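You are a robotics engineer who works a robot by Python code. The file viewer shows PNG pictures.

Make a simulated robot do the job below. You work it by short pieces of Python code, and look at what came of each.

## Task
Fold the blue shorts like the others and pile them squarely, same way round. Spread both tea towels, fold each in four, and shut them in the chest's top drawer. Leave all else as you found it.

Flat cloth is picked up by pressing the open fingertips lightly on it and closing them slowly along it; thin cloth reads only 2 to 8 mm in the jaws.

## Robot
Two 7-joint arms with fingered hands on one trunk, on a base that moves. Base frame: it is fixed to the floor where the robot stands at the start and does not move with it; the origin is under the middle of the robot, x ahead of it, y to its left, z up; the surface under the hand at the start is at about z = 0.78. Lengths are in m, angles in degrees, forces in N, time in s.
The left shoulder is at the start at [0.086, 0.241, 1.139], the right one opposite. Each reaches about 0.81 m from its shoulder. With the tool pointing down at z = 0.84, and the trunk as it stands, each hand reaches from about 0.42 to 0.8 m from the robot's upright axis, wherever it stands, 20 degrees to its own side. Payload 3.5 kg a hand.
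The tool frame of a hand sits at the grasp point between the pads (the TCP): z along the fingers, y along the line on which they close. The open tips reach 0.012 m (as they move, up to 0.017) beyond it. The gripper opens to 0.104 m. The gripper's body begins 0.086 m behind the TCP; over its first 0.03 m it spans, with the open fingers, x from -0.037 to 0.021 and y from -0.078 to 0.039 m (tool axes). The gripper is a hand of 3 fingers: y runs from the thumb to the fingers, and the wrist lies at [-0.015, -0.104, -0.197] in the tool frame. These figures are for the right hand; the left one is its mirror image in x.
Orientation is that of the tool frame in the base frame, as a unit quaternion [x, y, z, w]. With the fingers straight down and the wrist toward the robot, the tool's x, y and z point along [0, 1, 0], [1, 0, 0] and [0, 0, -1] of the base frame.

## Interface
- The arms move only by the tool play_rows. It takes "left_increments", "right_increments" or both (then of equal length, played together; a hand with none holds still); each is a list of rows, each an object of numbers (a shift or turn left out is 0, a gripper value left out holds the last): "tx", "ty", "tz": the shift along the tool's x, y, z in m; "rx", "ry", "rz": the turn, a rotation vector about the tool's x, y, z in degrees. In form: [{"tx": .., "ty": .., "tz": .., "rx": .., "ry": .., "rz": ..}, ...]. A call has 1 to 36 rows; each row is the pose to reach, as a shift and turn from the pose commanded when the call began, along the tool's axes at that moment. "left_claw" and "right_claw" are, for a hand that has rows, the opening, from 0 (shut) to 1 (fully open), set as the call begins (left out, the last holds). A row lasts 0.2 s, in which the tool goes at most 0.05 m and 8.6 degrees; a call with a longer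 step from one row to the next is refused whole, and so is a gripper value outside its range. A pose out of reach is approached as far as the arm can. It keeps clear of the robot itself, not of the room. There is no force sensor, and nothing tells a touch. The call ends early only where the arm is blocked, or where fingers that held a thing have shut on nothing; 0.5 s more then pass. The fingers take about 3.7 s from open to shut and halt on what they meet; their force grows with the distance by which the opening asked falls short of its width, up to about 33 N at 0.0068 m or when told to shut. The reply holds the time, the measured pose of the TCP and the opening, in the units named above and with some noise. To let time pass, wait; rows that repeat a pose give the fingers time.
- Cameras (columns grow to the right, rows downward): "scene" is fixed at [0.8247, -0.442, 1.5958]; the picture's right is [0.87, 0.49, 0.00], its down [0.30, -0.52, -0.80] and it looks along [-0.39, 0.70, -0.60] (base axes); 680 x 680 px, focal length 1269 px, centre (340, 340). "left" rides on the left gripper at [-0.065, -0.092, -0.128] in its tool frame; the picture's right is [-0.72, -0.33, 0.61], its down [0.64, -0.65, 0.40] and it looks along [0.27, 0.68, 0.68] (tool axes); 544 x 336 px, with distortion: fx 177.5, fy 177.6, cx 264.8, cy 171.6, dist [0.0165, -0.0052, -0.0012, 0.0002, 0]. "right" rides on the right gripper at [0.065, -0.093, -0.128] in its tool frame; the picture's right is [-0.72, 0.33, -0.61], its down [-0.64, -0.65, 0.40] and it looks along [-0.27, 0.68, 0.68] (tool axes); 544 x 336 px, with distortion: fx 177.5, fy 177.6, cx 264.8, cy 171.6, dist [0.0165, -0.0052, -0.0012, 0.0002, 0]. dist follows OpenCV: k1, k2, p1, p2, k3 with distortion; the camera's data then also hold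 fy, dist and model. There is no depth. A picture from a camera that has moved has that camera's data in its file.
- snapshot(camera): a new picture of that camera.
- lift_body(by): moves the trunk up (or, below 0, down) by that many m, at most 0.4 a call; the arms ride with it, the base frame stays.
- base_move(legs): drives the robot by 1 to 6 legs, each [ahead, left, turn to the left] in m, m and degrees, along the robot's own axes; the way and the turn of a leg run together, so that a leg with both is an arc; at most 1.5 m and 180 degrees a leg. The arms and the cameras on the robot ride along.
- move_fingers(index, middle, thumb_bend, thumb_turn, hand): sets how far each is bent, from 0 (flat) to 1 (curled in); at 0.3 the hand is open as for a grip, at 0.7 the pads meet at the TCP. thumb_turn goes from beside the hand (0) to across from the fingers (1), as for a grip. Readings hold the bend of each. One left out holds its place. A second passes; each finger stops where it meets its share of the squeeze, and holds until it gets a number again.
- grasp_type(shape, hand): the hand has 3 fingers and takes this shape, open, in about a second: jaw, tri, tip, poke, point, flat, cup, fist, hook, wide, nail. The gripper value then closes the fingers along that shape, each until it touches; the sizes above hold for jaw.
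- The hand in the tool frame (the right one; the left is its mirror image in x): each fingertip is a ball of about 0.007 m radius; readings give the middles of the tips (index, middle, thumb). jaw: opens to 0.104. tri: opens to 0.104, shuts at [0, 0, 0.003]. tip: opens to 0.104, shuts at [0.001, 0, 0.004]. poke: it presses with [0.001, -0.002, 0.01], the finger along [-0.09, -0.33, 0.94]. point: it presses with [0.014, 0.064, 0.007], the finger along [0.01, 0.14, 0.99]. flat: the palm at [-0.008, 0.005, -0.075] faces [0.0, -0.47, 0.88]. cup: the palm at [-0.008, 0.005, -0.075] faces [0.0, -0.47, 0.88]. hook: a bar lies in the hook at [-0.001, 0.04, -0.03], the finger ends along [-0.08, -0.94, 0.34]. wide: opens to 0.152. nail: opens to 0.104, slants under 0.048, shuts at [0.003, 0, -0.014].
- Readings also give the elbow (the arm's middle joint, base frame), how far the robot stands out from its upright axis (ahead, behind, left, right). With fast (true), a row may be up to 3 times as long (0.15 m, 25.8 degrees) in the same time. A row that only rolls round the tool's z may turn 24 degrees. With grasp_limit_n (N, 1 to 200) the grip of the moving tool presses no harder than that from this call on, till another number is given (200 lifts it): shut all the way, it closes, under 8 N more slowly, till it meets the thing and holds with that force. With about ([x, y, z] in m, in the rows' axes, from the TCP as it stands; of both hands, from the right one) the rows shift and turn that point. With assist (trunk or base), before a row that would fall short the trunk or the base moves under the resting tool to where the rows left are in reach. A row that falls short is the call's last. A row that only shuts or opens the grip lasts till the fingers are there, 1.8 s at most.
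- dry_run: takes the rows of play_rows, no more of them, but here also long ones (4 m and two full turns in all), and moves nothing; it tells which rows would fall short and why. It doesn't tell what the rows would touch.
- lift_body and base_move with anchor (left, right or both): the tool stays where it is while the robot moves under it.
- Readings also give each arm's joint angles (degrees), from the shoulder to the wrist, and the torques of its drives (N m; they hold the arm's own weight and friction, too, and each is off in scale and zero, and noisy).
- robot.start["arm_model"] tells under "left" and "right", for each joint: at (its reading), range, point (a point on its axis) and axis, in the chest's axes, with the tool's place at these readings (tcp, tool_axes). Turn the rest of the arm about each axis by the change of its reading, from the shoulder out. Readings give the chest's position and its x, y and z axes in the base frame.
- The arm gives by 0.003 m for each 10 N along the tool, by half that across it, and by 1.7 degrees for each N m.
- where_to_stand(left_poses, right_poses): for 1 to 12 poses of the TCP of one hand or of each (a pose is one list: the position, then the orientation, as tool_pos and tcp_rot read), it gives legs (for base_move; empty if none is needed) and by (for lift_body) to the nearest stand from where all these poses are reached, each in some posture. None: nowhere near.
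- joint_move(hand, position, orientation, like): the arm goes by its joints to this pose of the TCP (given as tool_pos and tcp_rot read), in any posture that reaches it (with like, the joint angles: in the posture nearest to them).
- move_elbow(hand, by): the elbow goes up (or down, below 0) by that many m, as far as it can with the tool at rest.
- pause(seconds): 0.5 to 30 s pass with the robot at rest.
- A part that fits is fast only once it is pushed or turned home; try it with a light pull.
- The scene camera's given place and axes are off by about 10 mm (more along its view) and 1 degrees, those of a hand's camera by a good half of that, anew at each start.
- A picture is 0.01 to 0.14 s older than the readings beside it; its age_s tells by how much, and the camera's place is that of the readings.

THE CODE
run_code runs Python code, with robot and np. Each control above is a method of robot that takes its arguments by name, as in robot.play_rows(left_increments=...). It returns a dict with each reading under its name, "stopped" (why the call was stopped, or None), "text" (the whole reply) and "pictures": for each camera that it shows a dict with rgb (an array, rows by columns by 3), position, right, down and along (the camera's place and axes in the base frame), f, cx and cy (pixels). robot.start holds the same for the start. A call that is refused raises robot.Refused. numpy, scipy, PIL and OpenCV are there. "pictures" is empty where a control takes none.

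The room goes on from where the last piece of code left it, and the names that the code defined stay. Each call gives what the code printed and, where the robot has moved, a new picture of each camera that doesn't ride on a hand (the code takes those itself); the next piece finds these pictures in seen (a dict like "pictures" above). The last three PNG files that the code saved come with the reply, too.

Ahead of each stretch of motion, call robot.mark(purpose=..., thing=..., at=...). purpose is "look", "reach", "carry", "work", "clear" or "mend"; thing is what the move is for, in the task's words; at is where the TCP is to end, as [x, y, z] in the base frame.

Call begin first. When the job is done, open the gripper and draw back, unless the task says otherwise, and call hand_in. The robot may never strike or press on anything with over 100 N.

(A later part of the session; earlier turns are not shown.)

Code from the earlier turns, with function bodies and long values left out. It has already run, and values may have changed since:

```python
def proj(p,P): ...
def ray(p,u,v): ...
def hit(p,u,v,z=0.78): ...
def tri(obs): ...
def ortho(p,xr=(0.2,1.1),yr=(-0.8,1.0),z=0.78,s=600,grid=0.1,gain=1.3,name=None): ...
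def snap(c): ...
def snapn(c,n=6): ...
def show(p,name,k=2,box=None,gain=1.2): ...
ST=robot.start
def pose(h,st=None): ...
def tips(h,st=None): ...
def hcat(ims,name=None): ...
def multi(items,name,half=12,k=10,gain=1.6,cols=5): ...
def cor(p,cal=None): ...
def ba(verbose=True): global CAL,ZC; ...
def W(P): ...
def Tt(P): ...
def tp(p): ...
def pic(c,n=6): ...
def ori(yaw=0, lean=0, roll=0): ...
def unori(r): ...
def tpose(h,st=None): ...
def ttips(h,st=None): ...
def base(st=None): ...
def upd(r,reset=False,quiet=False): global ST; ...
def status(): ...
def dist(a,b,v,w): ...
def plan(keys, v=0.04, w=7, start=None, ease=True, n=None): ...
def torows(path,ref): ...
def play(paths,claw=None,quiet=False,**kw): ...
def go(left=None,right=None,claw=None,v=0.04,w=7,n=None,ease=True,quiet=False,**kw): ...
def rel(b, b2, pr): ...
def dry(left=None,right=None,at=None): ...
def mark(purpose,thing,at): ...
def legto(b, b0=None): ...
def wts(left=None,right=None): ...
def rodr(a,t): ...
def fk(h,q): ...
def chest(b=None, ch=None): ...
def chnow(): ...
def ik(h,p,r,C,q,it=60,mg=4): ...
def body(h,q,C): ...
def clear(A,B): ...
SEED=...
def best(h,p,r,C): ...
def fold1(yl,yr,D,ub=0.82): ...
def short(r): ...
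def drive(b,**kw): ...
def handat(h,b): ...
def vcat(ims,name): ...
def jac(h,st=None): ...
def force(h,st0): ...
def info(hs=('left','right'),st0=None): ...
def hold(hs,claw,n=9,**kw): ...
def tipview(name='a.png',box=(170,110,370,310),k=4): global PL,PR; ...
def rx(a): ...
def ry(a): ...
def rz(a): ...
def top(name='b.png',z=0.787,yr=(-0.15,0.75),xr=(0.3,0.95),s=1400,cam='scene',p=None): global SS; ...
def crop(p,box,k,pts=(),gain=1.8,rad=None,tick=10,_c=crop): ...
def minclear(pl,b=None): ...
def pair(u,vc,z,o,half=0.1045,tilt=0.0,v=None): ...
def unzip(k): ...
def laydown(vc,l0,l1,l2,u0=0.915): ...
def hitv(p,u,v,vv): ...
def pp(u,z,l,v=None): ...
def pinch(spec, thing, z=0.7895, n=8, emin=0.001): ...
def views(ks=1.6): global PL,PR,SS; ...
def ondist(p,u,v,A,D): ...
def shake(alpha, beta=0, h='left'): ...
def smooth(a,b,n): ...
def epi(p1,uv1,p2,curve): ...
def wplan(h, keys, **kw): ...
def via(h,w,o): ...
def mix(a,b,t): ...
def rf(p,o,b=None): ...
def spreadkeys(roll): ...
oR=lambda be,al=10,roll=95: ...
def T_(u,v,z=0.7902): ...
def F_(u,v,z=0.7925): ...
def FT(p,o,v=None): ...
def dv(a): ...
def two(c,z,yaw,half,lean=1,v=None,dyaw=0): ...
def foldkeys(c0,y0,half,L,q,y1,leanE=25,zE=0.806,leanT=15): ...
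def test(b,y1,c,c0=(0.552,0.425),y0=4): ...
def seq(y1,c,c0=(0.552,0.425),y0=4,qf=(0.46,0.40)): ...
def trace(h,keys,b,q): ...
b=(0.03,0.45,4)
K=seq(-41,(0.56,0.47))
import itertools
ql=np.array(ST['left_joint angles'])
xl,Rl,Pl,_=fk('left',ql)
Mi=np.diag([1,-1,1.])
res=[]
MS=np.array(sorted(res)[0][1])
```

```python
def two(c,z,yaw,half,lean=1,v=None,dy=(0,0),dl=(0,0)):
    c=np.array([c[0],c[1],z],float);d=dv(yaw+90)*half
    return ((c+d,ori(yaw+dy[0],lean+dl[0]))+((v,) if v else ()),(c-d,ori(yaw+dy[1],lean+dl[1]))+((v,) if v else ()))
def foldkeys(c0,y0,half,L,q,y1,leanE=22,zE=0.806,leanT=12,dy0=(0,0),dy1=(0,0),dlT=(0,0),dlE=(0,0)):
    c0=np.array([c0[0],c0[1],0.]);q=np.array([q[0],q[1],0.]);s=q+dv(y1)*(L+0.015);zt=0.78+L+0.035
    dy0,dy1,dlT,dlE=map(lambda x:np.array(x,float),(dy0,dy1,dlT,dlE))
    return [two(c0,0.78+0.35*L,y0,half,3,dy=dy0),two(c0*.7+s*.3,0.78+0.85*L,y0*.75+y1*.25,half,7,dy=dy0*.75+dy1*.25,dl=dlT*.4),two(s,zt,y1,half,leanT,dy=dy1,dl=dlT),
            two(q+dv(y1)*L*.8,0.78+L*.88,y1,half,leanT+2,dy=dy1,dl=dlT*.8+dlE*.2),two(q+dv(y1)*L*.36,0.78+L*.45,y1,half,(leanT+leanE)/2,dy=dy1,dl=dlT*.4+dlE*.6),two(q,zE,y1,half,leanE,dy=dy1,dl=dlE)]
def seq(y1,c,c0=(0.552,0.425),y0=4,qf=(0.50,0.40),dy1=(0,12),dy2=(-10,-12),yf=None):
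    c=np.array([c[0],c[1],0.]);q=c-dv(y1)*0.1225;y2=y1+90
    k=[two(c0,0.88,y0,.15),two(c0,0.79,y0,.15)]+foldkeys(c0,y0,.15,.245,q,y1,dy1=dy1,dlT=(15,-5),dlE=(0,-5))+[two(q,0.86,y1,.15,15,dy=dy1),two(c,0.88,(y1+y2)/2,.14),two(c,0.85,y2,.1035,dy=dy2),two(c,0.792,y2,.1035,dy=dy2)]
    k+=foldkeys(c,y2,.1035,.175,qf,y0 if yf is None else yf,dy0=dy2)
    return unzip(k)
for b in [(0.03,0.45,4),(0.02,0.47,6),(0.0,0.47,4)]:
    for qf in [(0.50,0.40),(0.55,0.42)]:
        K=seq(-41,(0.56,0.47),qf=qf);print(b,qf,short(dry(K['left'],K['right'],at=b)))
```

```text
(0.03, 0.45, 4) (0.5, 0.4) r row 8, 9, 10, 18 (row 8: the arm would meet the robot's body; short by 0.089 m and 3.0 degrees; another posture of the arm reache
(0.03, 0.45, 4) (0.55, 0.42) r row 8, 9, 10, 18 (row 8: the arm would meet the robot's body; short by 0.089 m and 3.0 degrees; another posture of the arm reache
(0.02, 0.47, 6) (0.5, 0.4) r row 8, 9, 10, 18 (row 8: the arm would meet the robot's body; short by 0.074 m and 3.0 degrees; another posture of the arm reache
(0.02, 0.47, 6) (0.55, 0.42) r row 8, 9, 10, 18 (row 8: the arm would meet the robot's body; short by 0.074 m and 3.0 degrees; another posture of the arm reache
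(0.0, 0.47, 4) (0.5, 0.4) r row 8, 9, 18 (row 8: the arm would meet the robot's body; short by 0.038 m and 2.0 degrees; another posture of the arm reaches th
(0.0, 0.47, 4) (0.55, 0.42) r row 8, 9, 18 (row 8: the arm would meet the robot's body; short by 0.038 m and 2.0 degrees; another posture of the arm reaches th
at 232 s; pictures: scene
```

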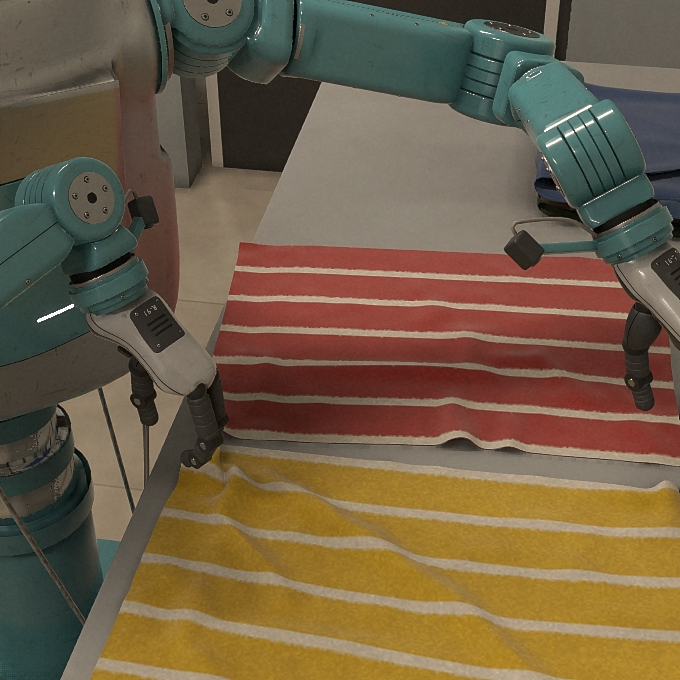

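```python
import time
def seq(y1,c,c0=(0.552,0.425),y0=4,qf=(0.50,0.40),dy1=(0,10),dy2=(-10,-12),yf=None,dlT=(25,-5),dlE=(0,-10),le2=15):
    c=np.array([c[0],c[1],0.]);q=c-dv(y1)*0.1225;y2=y1+90
    k=[two(c0,0.88,y0,.15),two(c0,0.79,y0,.15)]+foldkeys(c0,y0,.15,.245,q,y1,dy1=dy1,dlT=dlT,dlE=dlE)+[two(q,0.86,y1,.15,8,dy=dy1),two(c,0.88,(y1+y2)/2,.14),two(c,0.85,y2,.1035,dy=dy2),two(c,0.792,y2,.1035,dy=dy2)]
    k+=foldkeys(c,y2,.1035,.175,qf,y0 if yf is None else yf,dy0=dy2,leanE=le2)
    return unzip(k)
def sh2(r):
    import re
    return ' || '.join(l[:1]+re.sub(r'; (the last|another).*','',l[l.find('short')+6:])[:110] for l in r['text'].split('\n') if 'fall short' in l) or 'OK'
t0=time.time()
for b in [(0.0,0.47,4),(0.02,0.50,4),(0.0,0.52,0)]:
    for y1,c in [(-38,(0.60,0.46)),(-34,(0.60,0.46)),(-36,(0.63,0.45))]:
        K=seq(y1,c,qf=(0.55,0.43));print(b,y1,c,sh2(dry(K['left'],K['right'],at=b)))
print(time.time()-t0)
```

```text
(0.0, 0.47, 4) -38 (0.6, 0.46) l row 5 (row 5: the arm is stretched; short by 0.004 m and 1.0 degrees || r row 12, 18 (row 12: joint 7 at its end (1 is at the shoulder); short by 0.049 m and 1.0 degrees
(0.0, 0.47, 4) -34 (0.6, 0.46) r row 11, 12, 13, 14, 18 (row 11: joint 7 at its end (1 is at the shoulder); short by 0.014 m and 5.0 degrees
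(0.0, 0.47, 4) -36 (0.63, 0.45) l row 5 (row 5: the arm is stretched; short by 0.029 m and 4.0 degrees || r row 11, 12, 13, 14, 18 (row 11: joint 7 at its end (1 is at the shoulder); short by 0.023 m and 7.0 degrees
(0.02, 0.5, 4) -38 (0.6, 0.46) r row 18 (row 18: joint 5 at its end (1 is at the shoulder); short by 0.034 m and 1.0 degrees
(0.02, 0.5, 4) -34 (0.6, 0.46) r row 11, 12, 13, 14, 18 (row 11: joint 7 at its end (1 is at the shoulder); short by 0.011 m and 3.0 degrees
(0.02, 0.5, 4) -36 (0.63, 0.45) l row 5 (row 5: the arm is stretched; short by 0.016 m and 2.0 degrees || r row 11, 12, 13, 14, 18 (row 11: joint 7 at its end (1 is at the shoulder); short by 0.02 m and 6.0 degrees
(0.0, 0.52, 0) -38 (0.6, 0.46) r row 11, 12, 13, 14, 18 (row 11: joint 7 at its end (1 is at the shoulder); short by 0.017 m and 5.0 degrees
(0.0, 0.52, 0) -34 (0.6, 0.46) r row 11, 12, 13, 14, 18 (row 11: joint 7 at its end (1 is at the shoulder); short by 0.029 m and 10.0 degrees
(0.0, 0.52, 0) -36 (0.63, 0.45) l row 5 (row 5: the arm is stretched; short by 0.021 m and 3.0 degrees || r row 11, 12, 13, 14, 18 (row 11: joint 7 at its end (1 is at the shoulder); short by 0.038 m and 12.0 degrees
6.950741291046143
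at 232 s; pictures: scene
```

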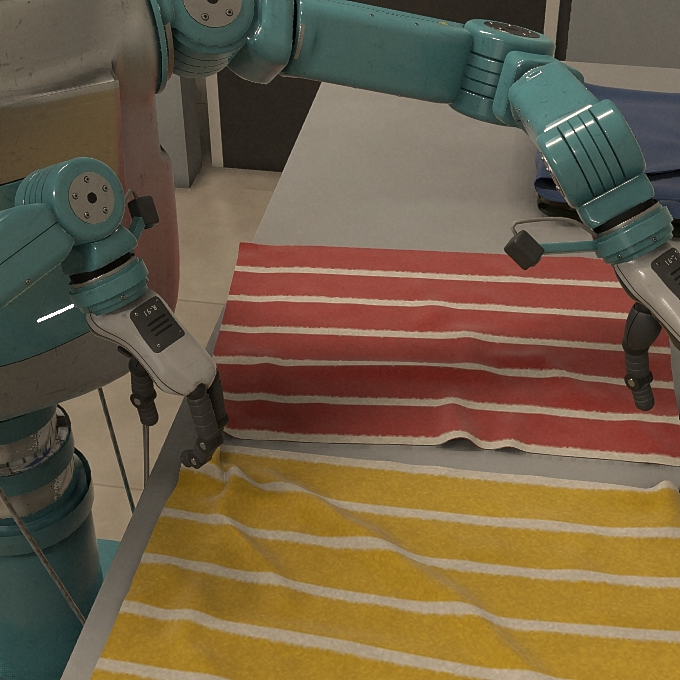

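```python
b=(0.02,0.50,4)
mark('reach','red tea towel',handat('right',b));drive(b);status()
S=pic('scene',6);top('a.png',p=S,yr=(0.15,0.7),xr=(0.25,0.85),s=1600,z=0.783)
```

```text
left [0.5447 0.9945 0.93  ] [22.8  5.1  0. ] err mm [0. 0. 0.] w 0.041 tipz [0.9274 0.9289 0.9237] elb [0.16 1.03 1.06]
right [0.3481 0.6188 0.8774] [29.9 -7.8 -0.2] err mm [0. 0. 0.] w 0.0415 tipz [0.8688 0.8701 0.8778] elb [0.41 0.32 1.06]
t 234.9 base [0.0198 0.4957 4.7   ] chest [0.0858 0.5009 1.1422]
clock: 234.9
left [0.5447 0.9945 0.93  ] [22.8  5.1  0. ] err mm [0. 0. 0.] w 0.041 tipz [0.9274 0.9289 0.9237] elb [0.16 1.03 1.06]
right [0.3481 0.6188 0.8774] [29.9 -7.8 -0.2] err mm [0. 0. 0.] w 0.0415 tipz [0.8688 0.8701 0.8778] elb [0.41 0.32 1.06]
t 234.9 base [0.0198 0.4957 4.7   ] chest [0.0858 0.5009 1.1422]
at 235 s; pictures: scene, a.png
```

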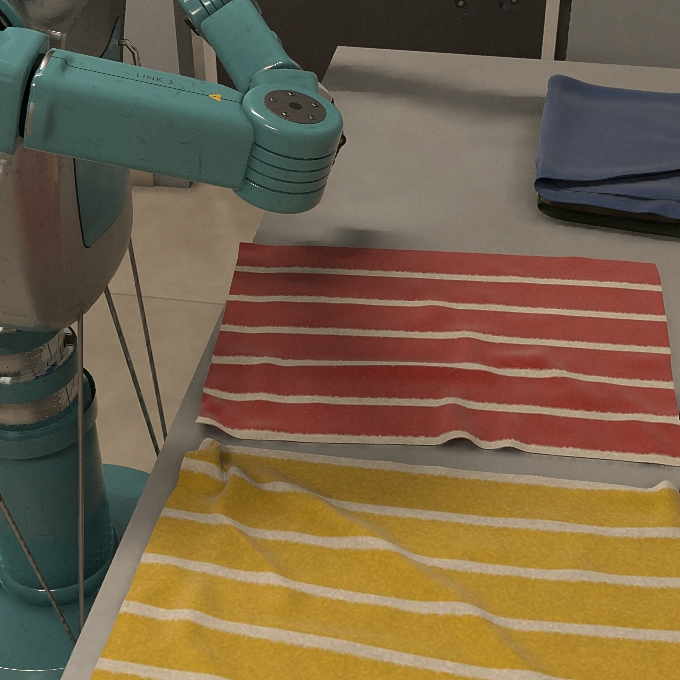

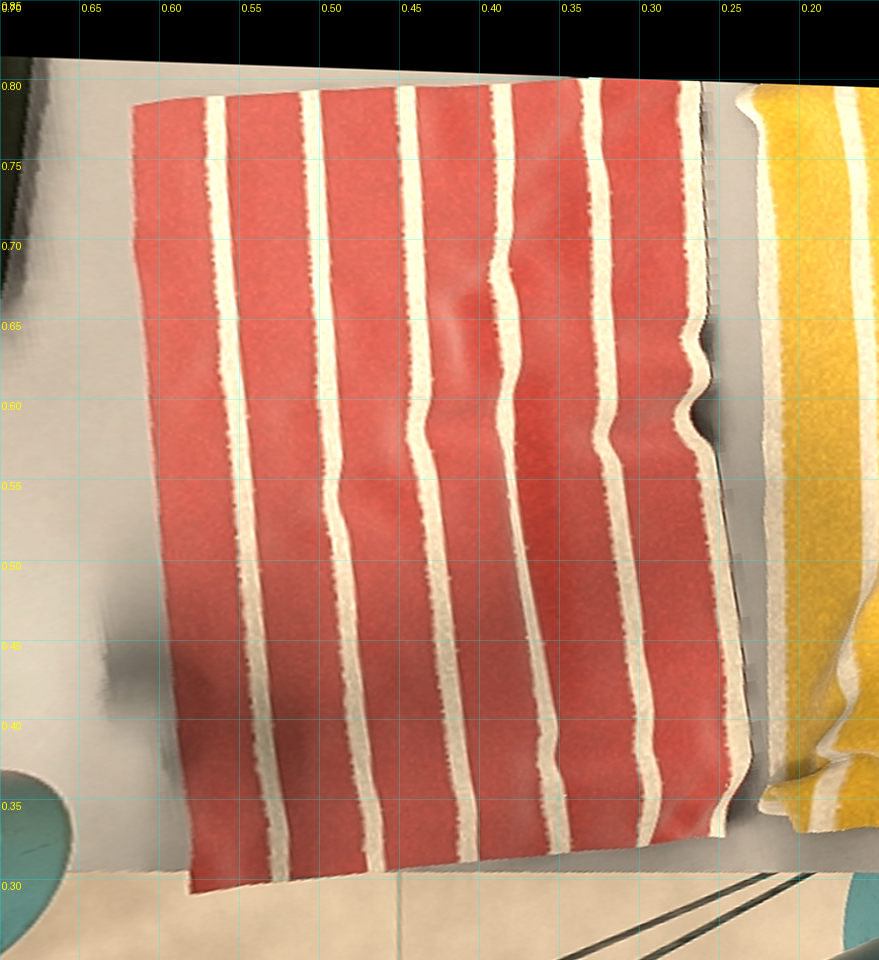

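```python
gL,gR=np.array([0.5395,0.578]),np.array([0.567,0.275]);y0=5.2;o=ori(y0,1)
Lk=[((0.54,0.68,0.88),ori(10,2)),((*gL,0.815),o,.03)];Rk=[((0.51,0.36,0.87),ori(12,0)),((*gR,0.815),o,.03)]
pl=plan({'left':Lk,'right':Rk},v=.045);t=sh2(dry(pl['left'],pl['right']));print(t,minclear(pl))
if t=='OK':
    mark('reach','red tea towel',(*gR,0.7895));play(pl,claw={'left':.48,'right':.48},quiet=True)
    print(pinch({'left':(gL,o),'right':(gR,o)},'red tea towel',z=0.7895,n=9))
    S=pic('scene',3);Lp=pic('left',3);Rp=pic('right',3)
    hcat([crop(Lp,(180,120,380,300),3,gain=1.6),crop(Rp,(170,120,370,300),3,gain=1.6)],'b.png')
```

```text
OK 0.124
  left cmdz 0.7895 err [-0.8 -0.1  3. ] w 0.0485 tips [[30.6, 4.3], [31.9, 3.7], [-33.7, 3.2]] low [0.7819 0.7825 0.7816] F 
  right cmdz 0.7895 err [0.8 0.2 3.3] w 0.0488 tips [[32.3, 4.0], [31.4, 4.0], [-33.6, 3.0]] low [0.7823 0.7822 0.7823] F 
  left cmdz 0.7895 err [-0.1 -1.   3.9] w 0.0 tips [[2.2, 4.4], [-0.5, 3.4], [-12.2, 3.0]] low [0.7821 0.7829 0.7831] F 
  right cmdz 0.7895 err [0.5 1.1 3.2] w 0.0 tips [[-0.8, 2.6], [-1.4, 3.3], [-12.3, 2.4]] low [0.7831 0.7823 0.7831] F 
True
at 243 s; pictures: scene, b.png
```

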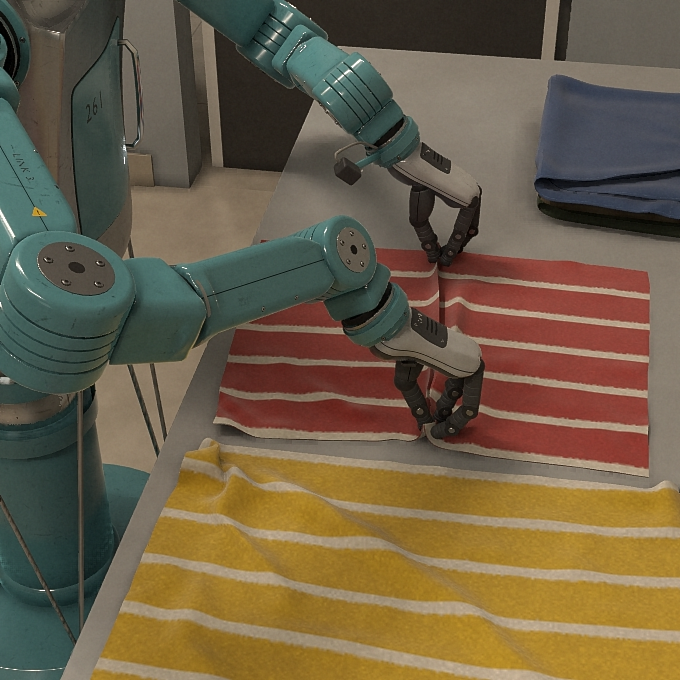

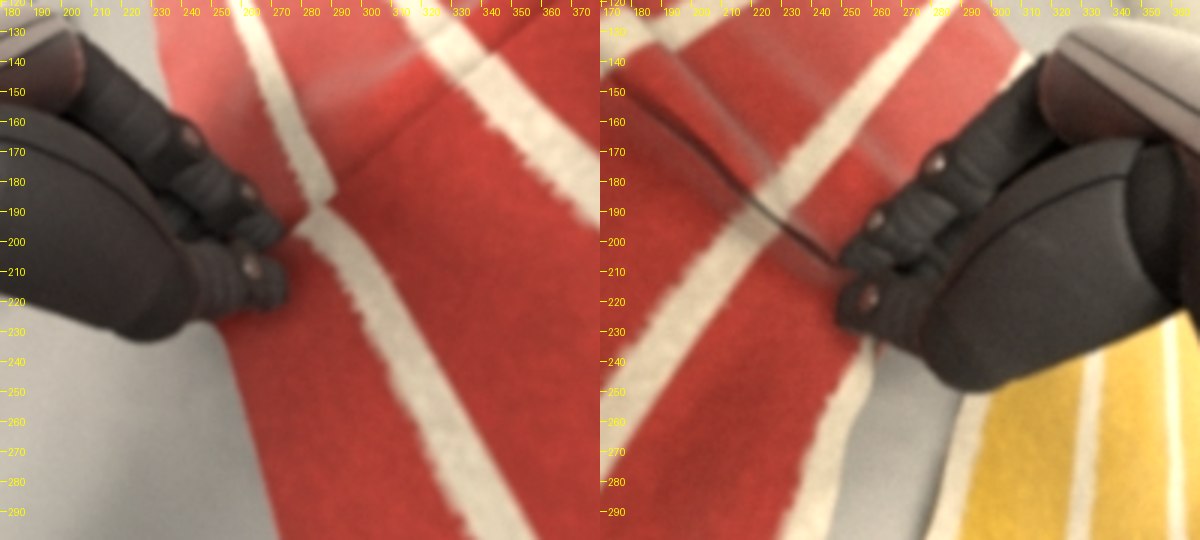

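```python
top('a.png',p=S,yr=(0.15,0.7),xr=(0.25,0.85),s=1400,z=0.783)
c0=(gL+gR)/2;half=np.linalg.norm(gL-gR)/2;y1=-38;c=np.array([0.60,0.46,0]);q=c-dv(y1)*0.1225
ks=foldkeys(c0,y0,half,.24,q,y1,dy1=(0,10),dlT=(25,-5),dlE=(0,-10));K=unzip(ks)
pl=plan(K,v=.04);print(len(pl['left']),sh2(dry(pl['left'][:36],pl['right'][:36])),minclear(pl),half)
print([round(float(np.linalg.norm(a[0]-b[0])),3) for a,b in zip(pl['left'],pl['right'])])
```

```text
24 OK 0.124 0.15212268897176381
[0.304, 0.304, 0.304, 0.305, 0.305, 0.306, 0.304, 0.299, 0.295, 0.294, 0.297, 0.302, 0.304, 0.304, 0.304, 0.304, 0.304, 0.304, 0.304, 0.304, 0.304, 0.304, 0.304, 0.304]
at 243 s; pictures: scene, a.png
```

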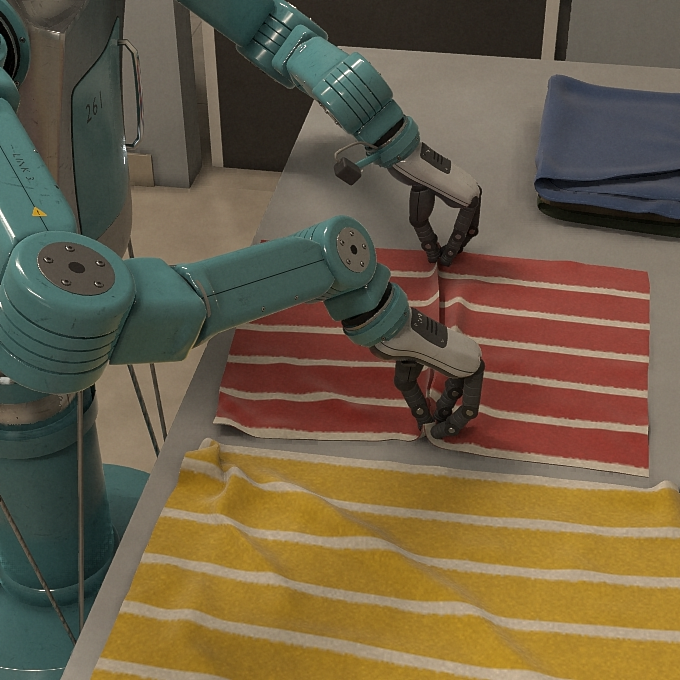

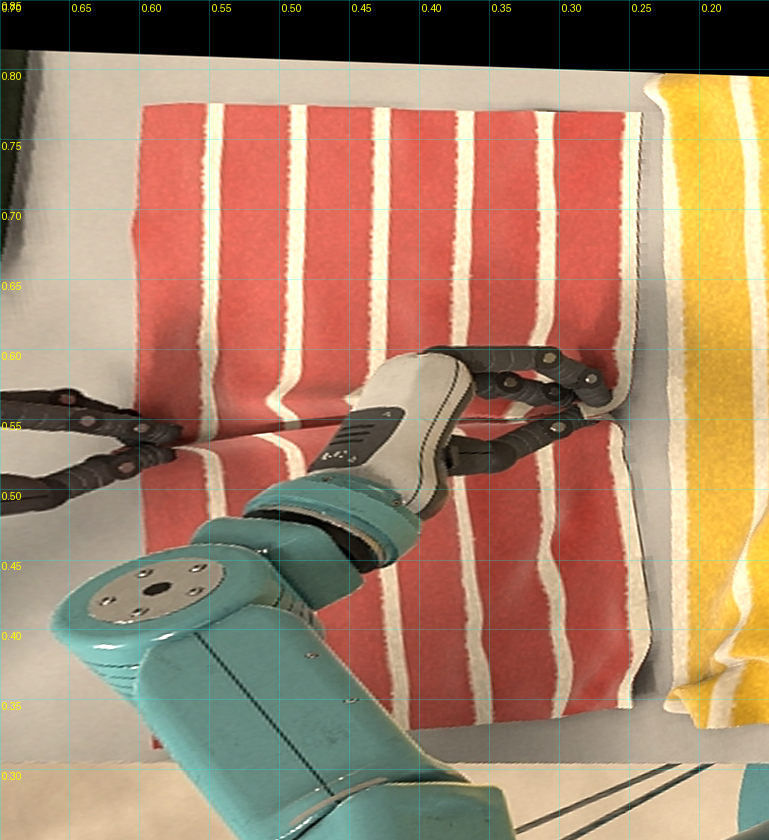

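```python
S=pic('scene',8);Lp=pic('left',6);Rp=pic('right',6)
hcat([crop(S,(390,220,490,340),6,gain=1.9),crop(S,(380,340,480,460),6,gain=1.9)],'a.png')
show(Lp,'b.png',2);show(Rp,'c.png',2);print(ttips('left'),ttips('right'))
```

```text
[[0.5422 0.5713 0.7891]
 [0.5379 0.5883 0.7899]
 [0.5273 0.5764 0.7901]] [[0.5662 0.2812 0.7901]
 [0.5672 0.2652 0.7893]
 [0.5553 0.2751 0.7901]]
at 243 s; pictures: a.png, b.png, c.png
```

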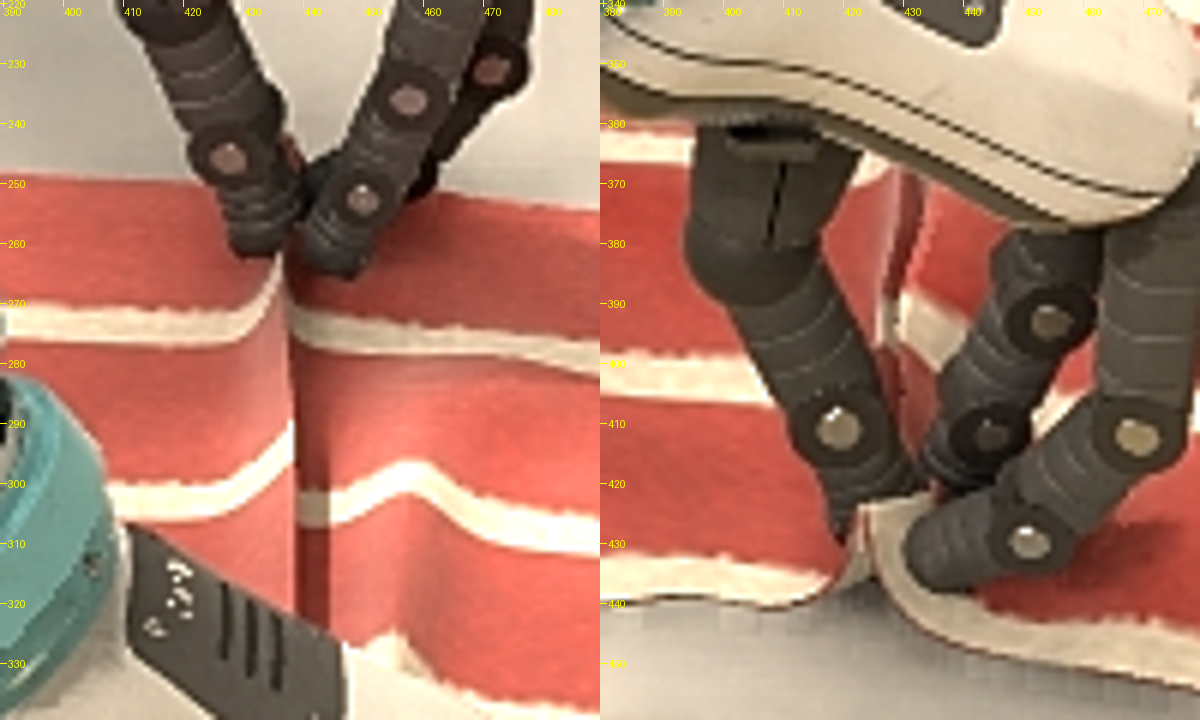

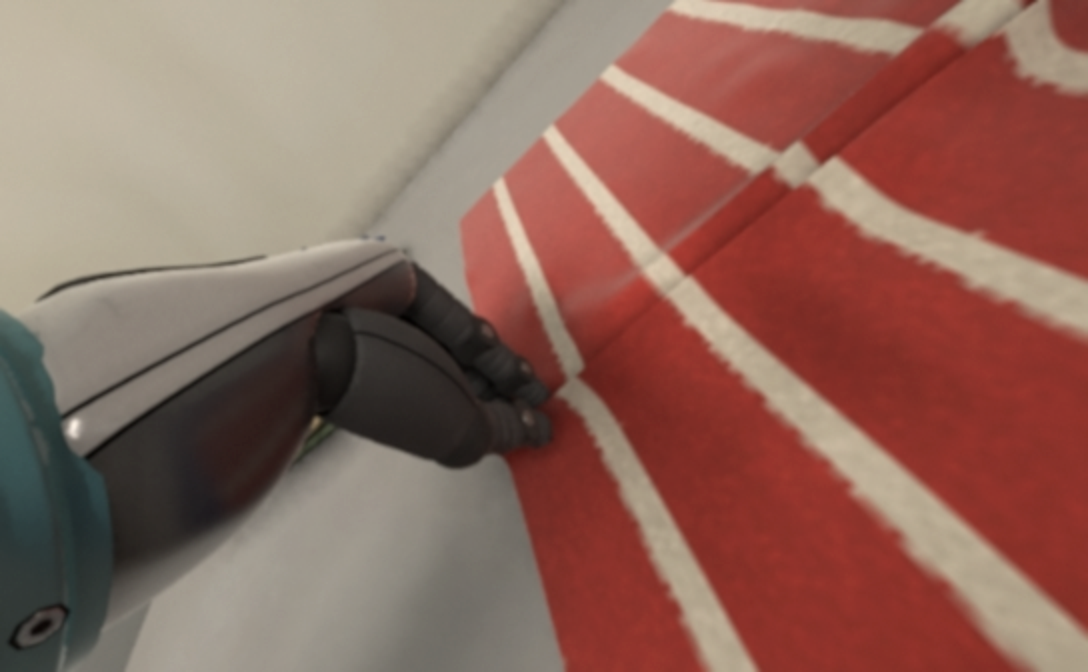

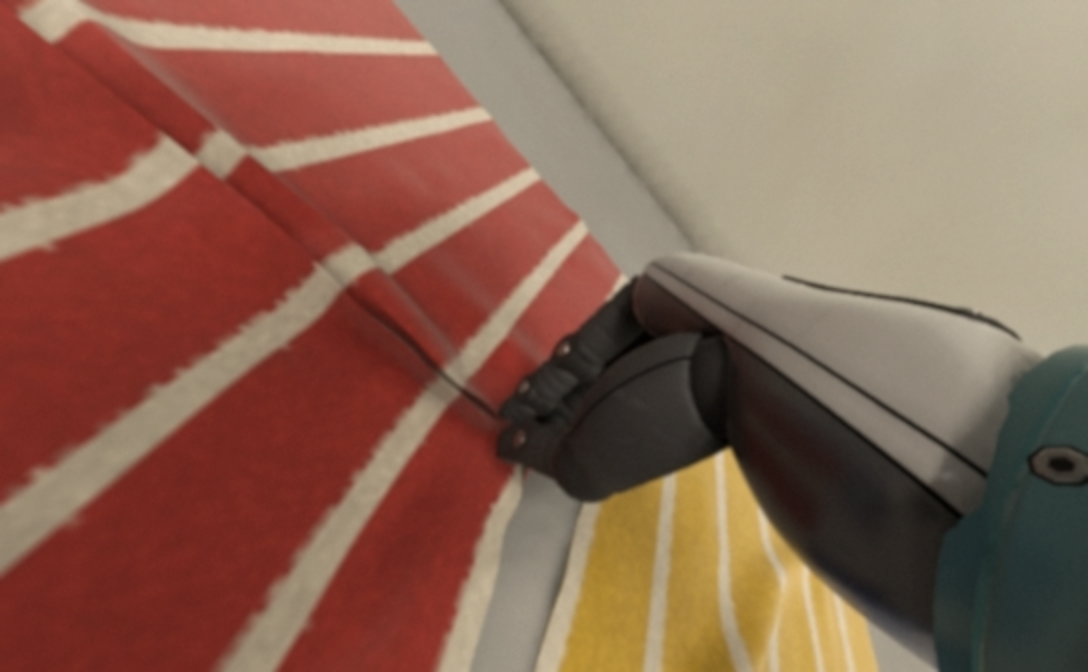

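```python
K=unzip(ks[:3]);K={h:[k[0]+(0.025,),k[1],k[2]] for h,k in K.items()}
pl=plan(K,v=.035,w=5);t=sh2(dry(pl['left'],pl['right']));print(t,len(pl['left']))
if t=='OK':
    mark('work','red tea towel',ks[2][1][0]);play(pl)
    S=pic('scene',1);Lp=pic('left',1);Rp=pic('right',1)
    show(Lp,'b.png',2);show(Rp,'c.png',2)
```

```text
OK 17
left [0.7977 0.4985 1.055 ] [-37.9  37.   -0.1] err mm [-0.3  0.2 -0. ] w 0.0 tipz [1.0515 1.052  1.0441] elb [0.39 0.73 1.1 ]
right [0.6116 0.2585 1.0541] [-27.7   6.9  -0.2] err mm [ 0.8 -0.1 -0.9] w 0.0 tipz [1.0512 1.0507 1.051 ] elb [0.36 0.07 1.17]
t 247.0 base [0.0197 0.4959 4.8   ] chest [0.0858 0.5008 1.142 ]
at 249 s; pictures: scene, b.png, c.png
```

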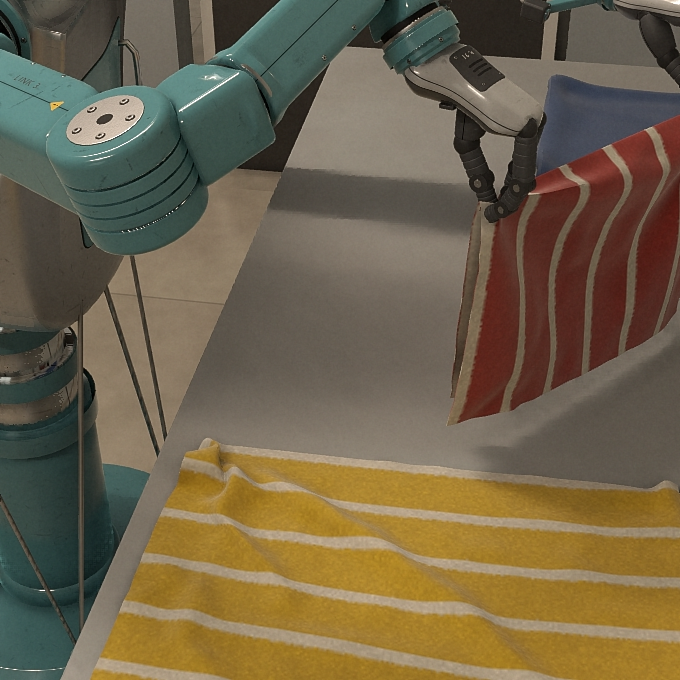

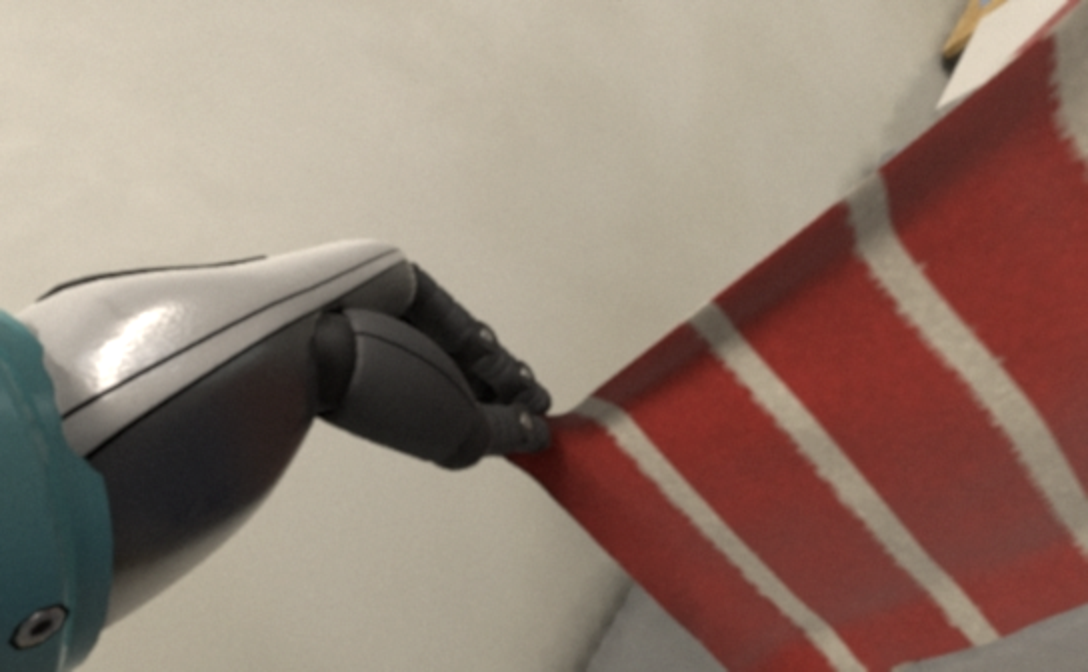

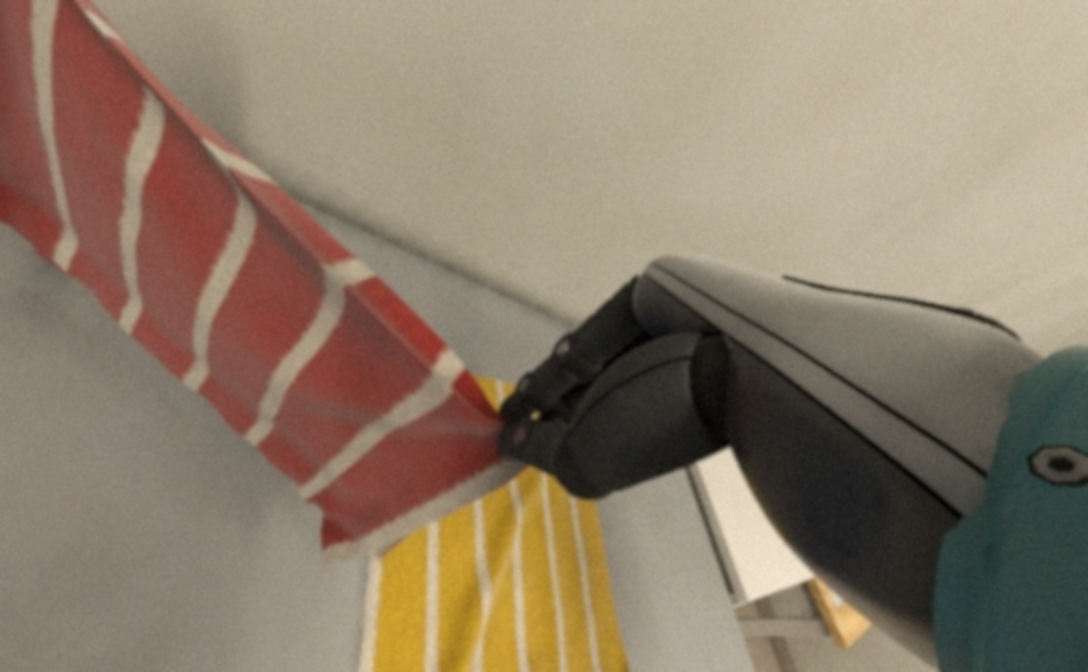

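```python
S=pic('scene',4);Rp=pic('right',4);Lp=pic('left',4)
crop(S,(420,170,680,450),4,gain=1.9).save('a.png')
crop(Rp,(0,90,280,300),4,gain=1.8).save('b.png')
```

```text
at 249 s; pictures: a.png, b.png
```

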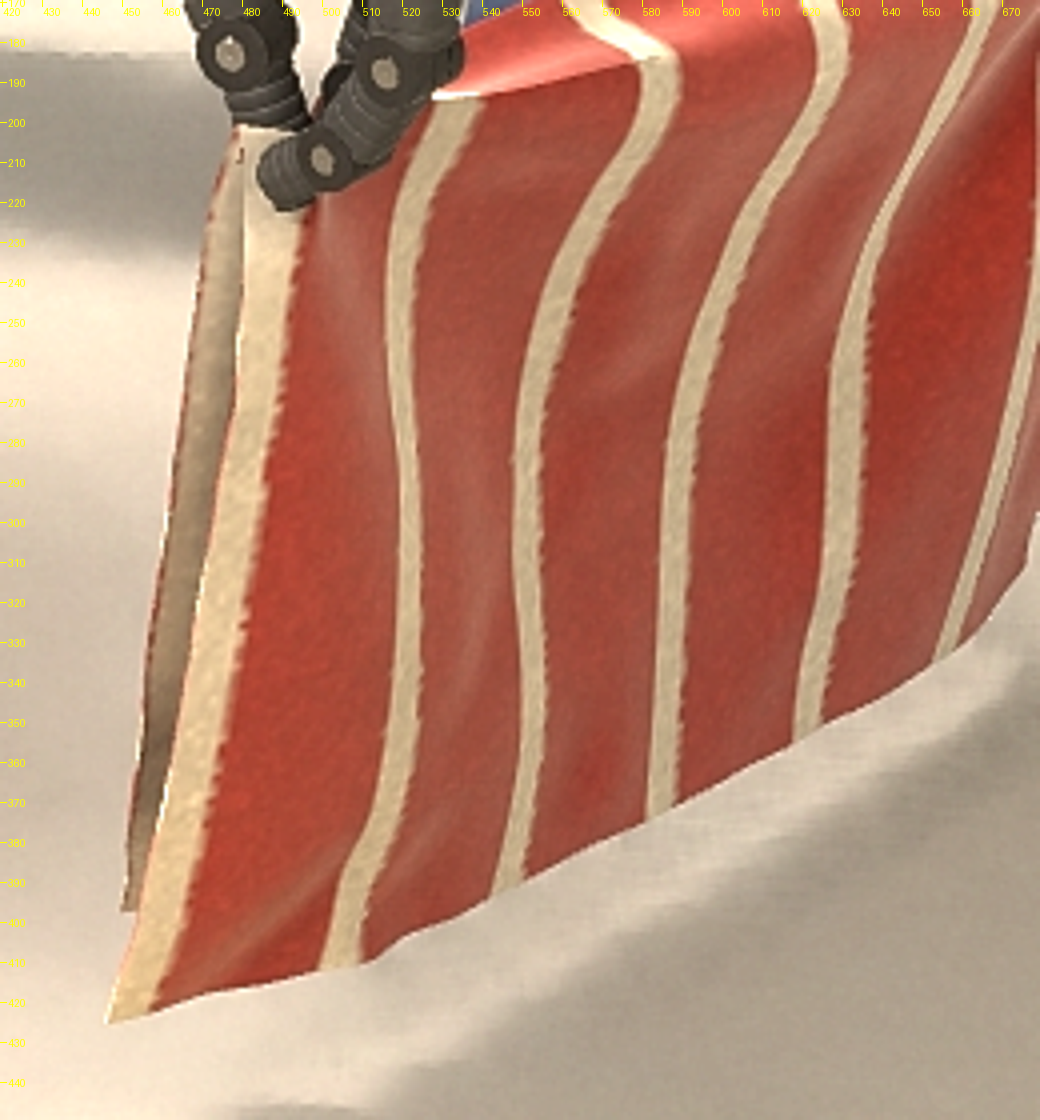

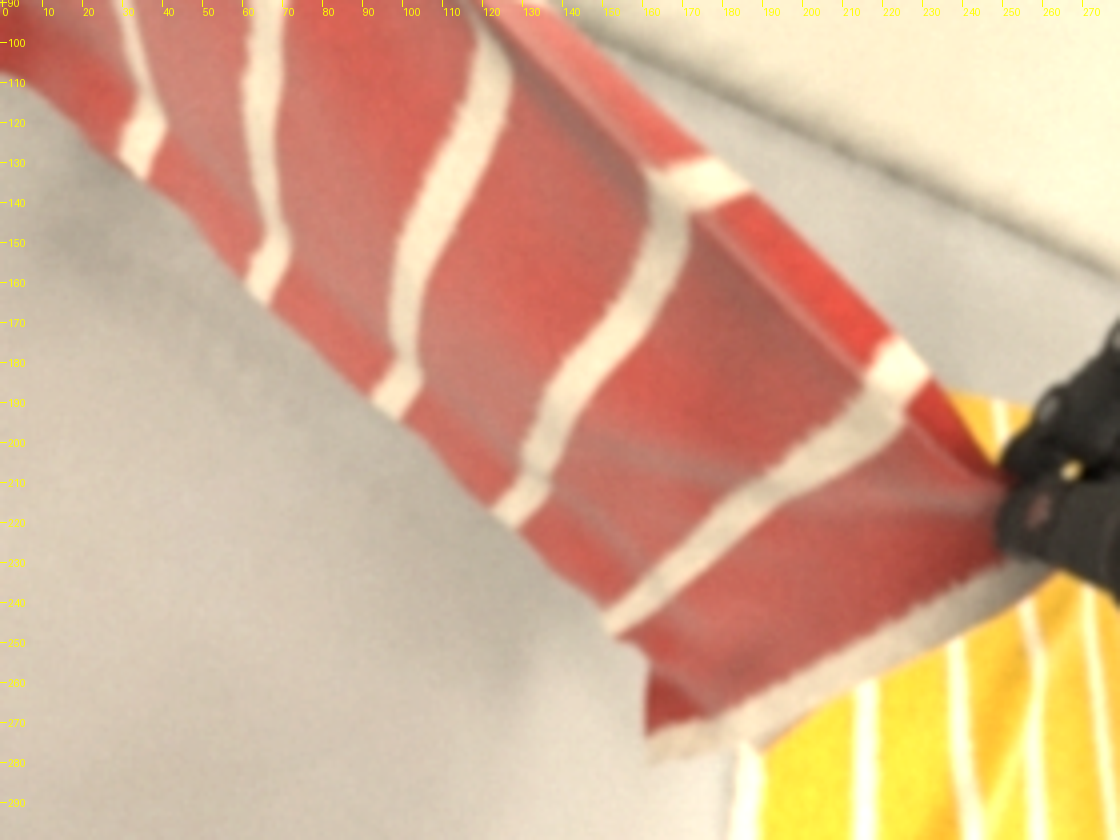

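```python
status()
PS,PR=tp(S),tp(Rp)
print('far-half corner',tri([(PS,446,425),(PR,162.5,279.5)]))
print('near-half corner',tri([(PS,449.5,397),(PR,162.5,279.5)]))
for uv in [(446,425),(449.5,397)]:
    print(uv,[hit(PS,*uv,z).round(3) for z in (0.80,0.815,0.83)])
print(ks[3:][0][0][0],ks[-1][0][0],ks[-1][1][0])
```

```text
left [0.7977 0.4985 1.055 ] [-37.9  37.   -0.1] err mm [-0.3  0.2 -0. ] w 0.0 tipz [1.0515 1.052  1.0441] elb [0.39 0.73 1.1 ]
right [0.6116 0.2585 1.0541] [-27.7   6.9  -0.2] err mm [ 0.8 -0.1 -0.9] w 0.0 tipz [1.0512 1.0507 1.051 ] elb [0.36 0.07 1.17]
t 247.0 base [0.0197 0.4959 4.8   ] chest [0.0858 0.5008 1.142 ]
far-half corner (array([0.5781, 0.267 , 0.7984]), [array([ 3., -0.]), array([-0.1,  2. ])])
near-half corner (array([0.5775, 0.2748, 0.8271]), [array([ 1.1, -0. ]), array([-0.1,  0.8])])
(446, 425) [array([0.575, 0.265, 0.8  ]), array([0.577, 0.247, 0.815]), array([0.578, 0.229, 0.83 ])]
(449.5, 397) [array([0.574, 0.308, 0.8  ]), array([0.575, 0.29 , 0.815]), array([0.577, 0.271, 0.83 ])]
[0.7484 0.5371 0.9912] [0.5971 0.6553 0.806 ] [0.4098 0.4155 0.806 ]
at 249 s; pictures: none, as the robot has not moved
```

```python
s0=q+dv(y1)*0.255
def ld(s0,y1,half,pts,dy=(0,10),dlT=(25,-5),dlE=(0,-10),l0=12,l1=22):
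    out=[];D=pts[-1][0]
    for d,z in pts:
        f=d/D;out.append(two(s0-dv(y1)*d,z,y1,half,l0+(l1-l0)*f,dy=dy,dl=np.array(dlT)*(1-f)+np.array(dlE)*f))
    return unzip(out)
K=ld(s0,y1,half,[(0.027,1.02),(0.10,0.975),(0.18,0.89),(0.255,0.806)])
pl=plan(K,v=.028,w=5);t=sh2(dry(pl['left'],pl['right']));print(t,len(pl['left']))
if t=='OK':
    mark('work','red tea towel',K['right'][-1][0]);play(pl)
    S=pic('scene',4);Lp=pic('left',2);Rp=pic('right',2)
    top('a.png',p=S,yr=(0.15,0.75),xr=(0.3,0.85),s=1400,z=0.786);show(Lp,'b.png',2);show(Rp,'c.png',2)
```

```text
OK 15
left [0.5964 0.6547 0.8065] [-38.   22.   -0.1] err mm [-0.8 -0.6  0.5] w 0.0 tipz [0.803  0.8031 0.7984] elb [0.25 0.94 0.97]
right [0.4096 0.4156 0.8061] [-27.8  11.8  -0.1] err mm [-0.2  0.1  0.1] w 0.0 tipz [0.803  0.8026 0.802 ] elb [0.43 0.28 1.12]
t 252.0 base [0.0197 0.4959 4.8   ] chest [0.0858 0.5006 1.1423]
at 252 s; pictures: scene, a.png, b.png, c.png
```

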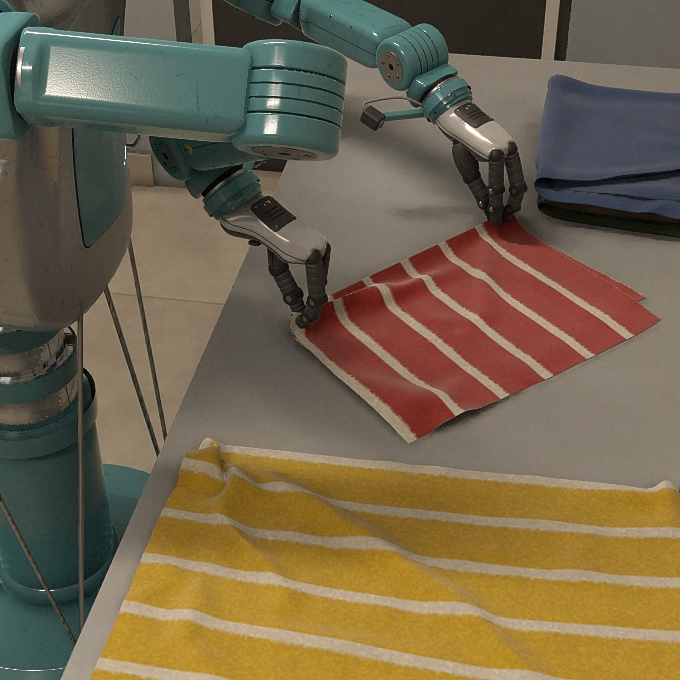

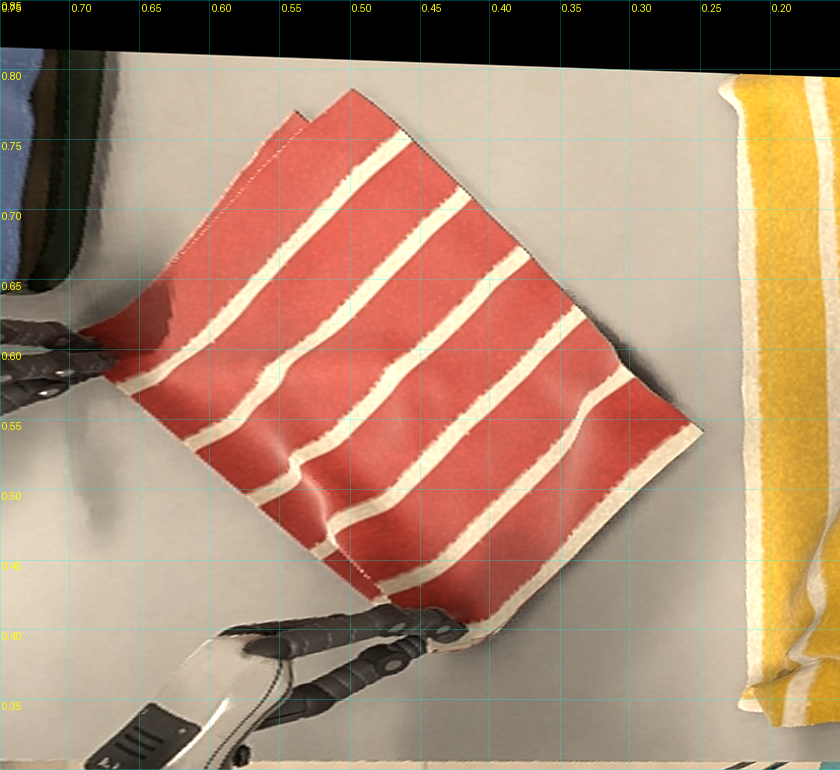

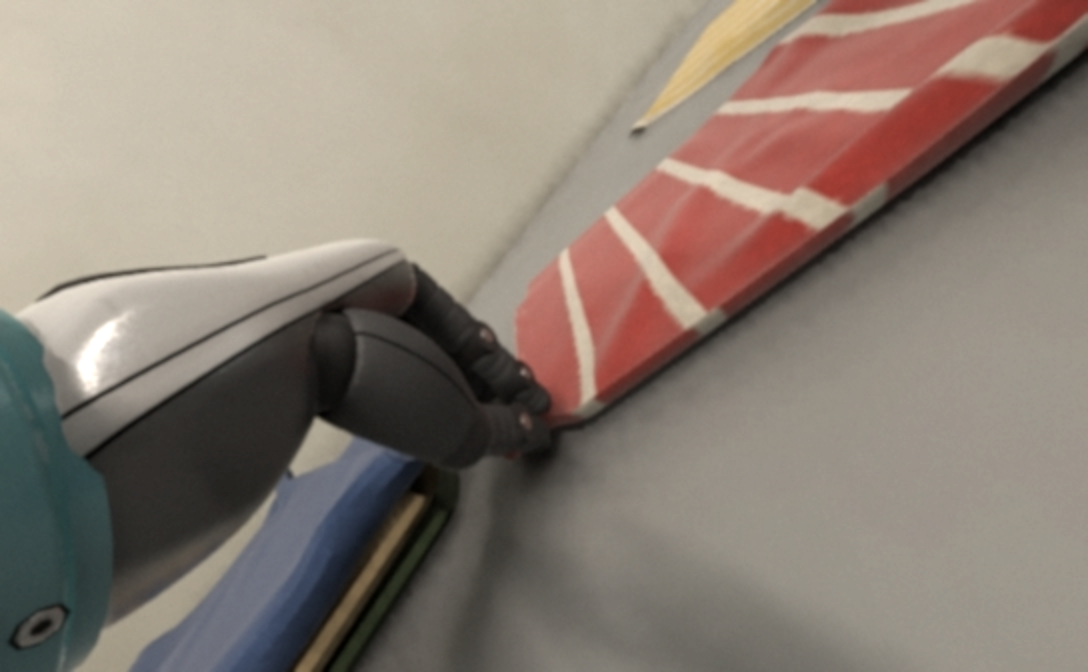

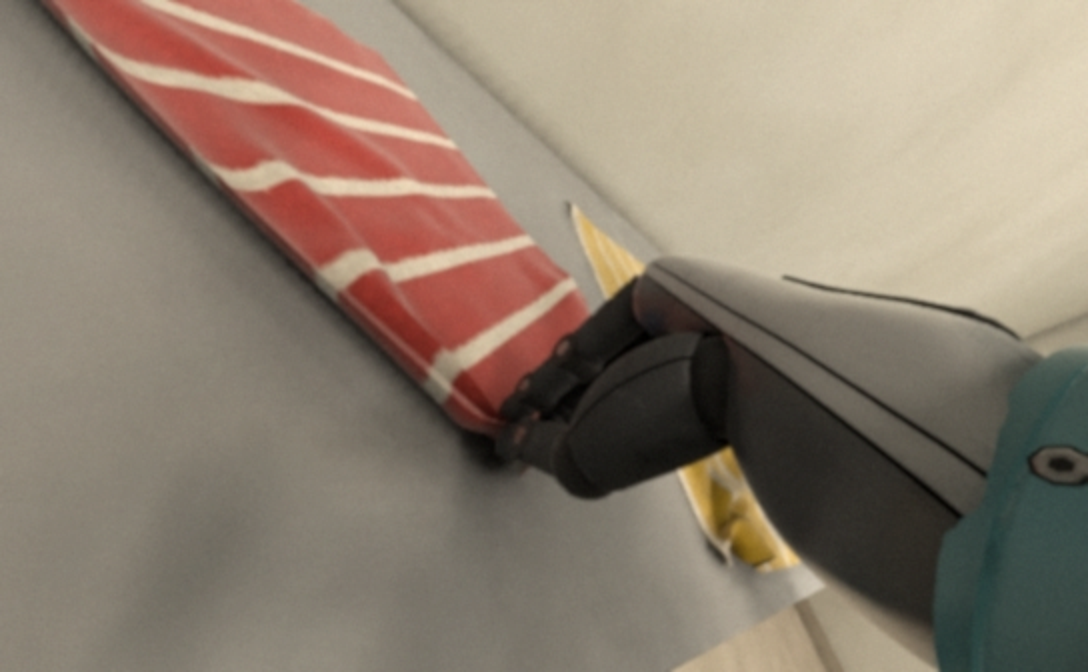

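```python
S=pic('scene',10)
crop(S,(270,270,560,460),4,gain=1.9).save('a.png')
crop(S,(470,190,680,370),5,gain=1.9).save('b.png')
```

```text
at 252 s; pictures: a.png, b.png
```

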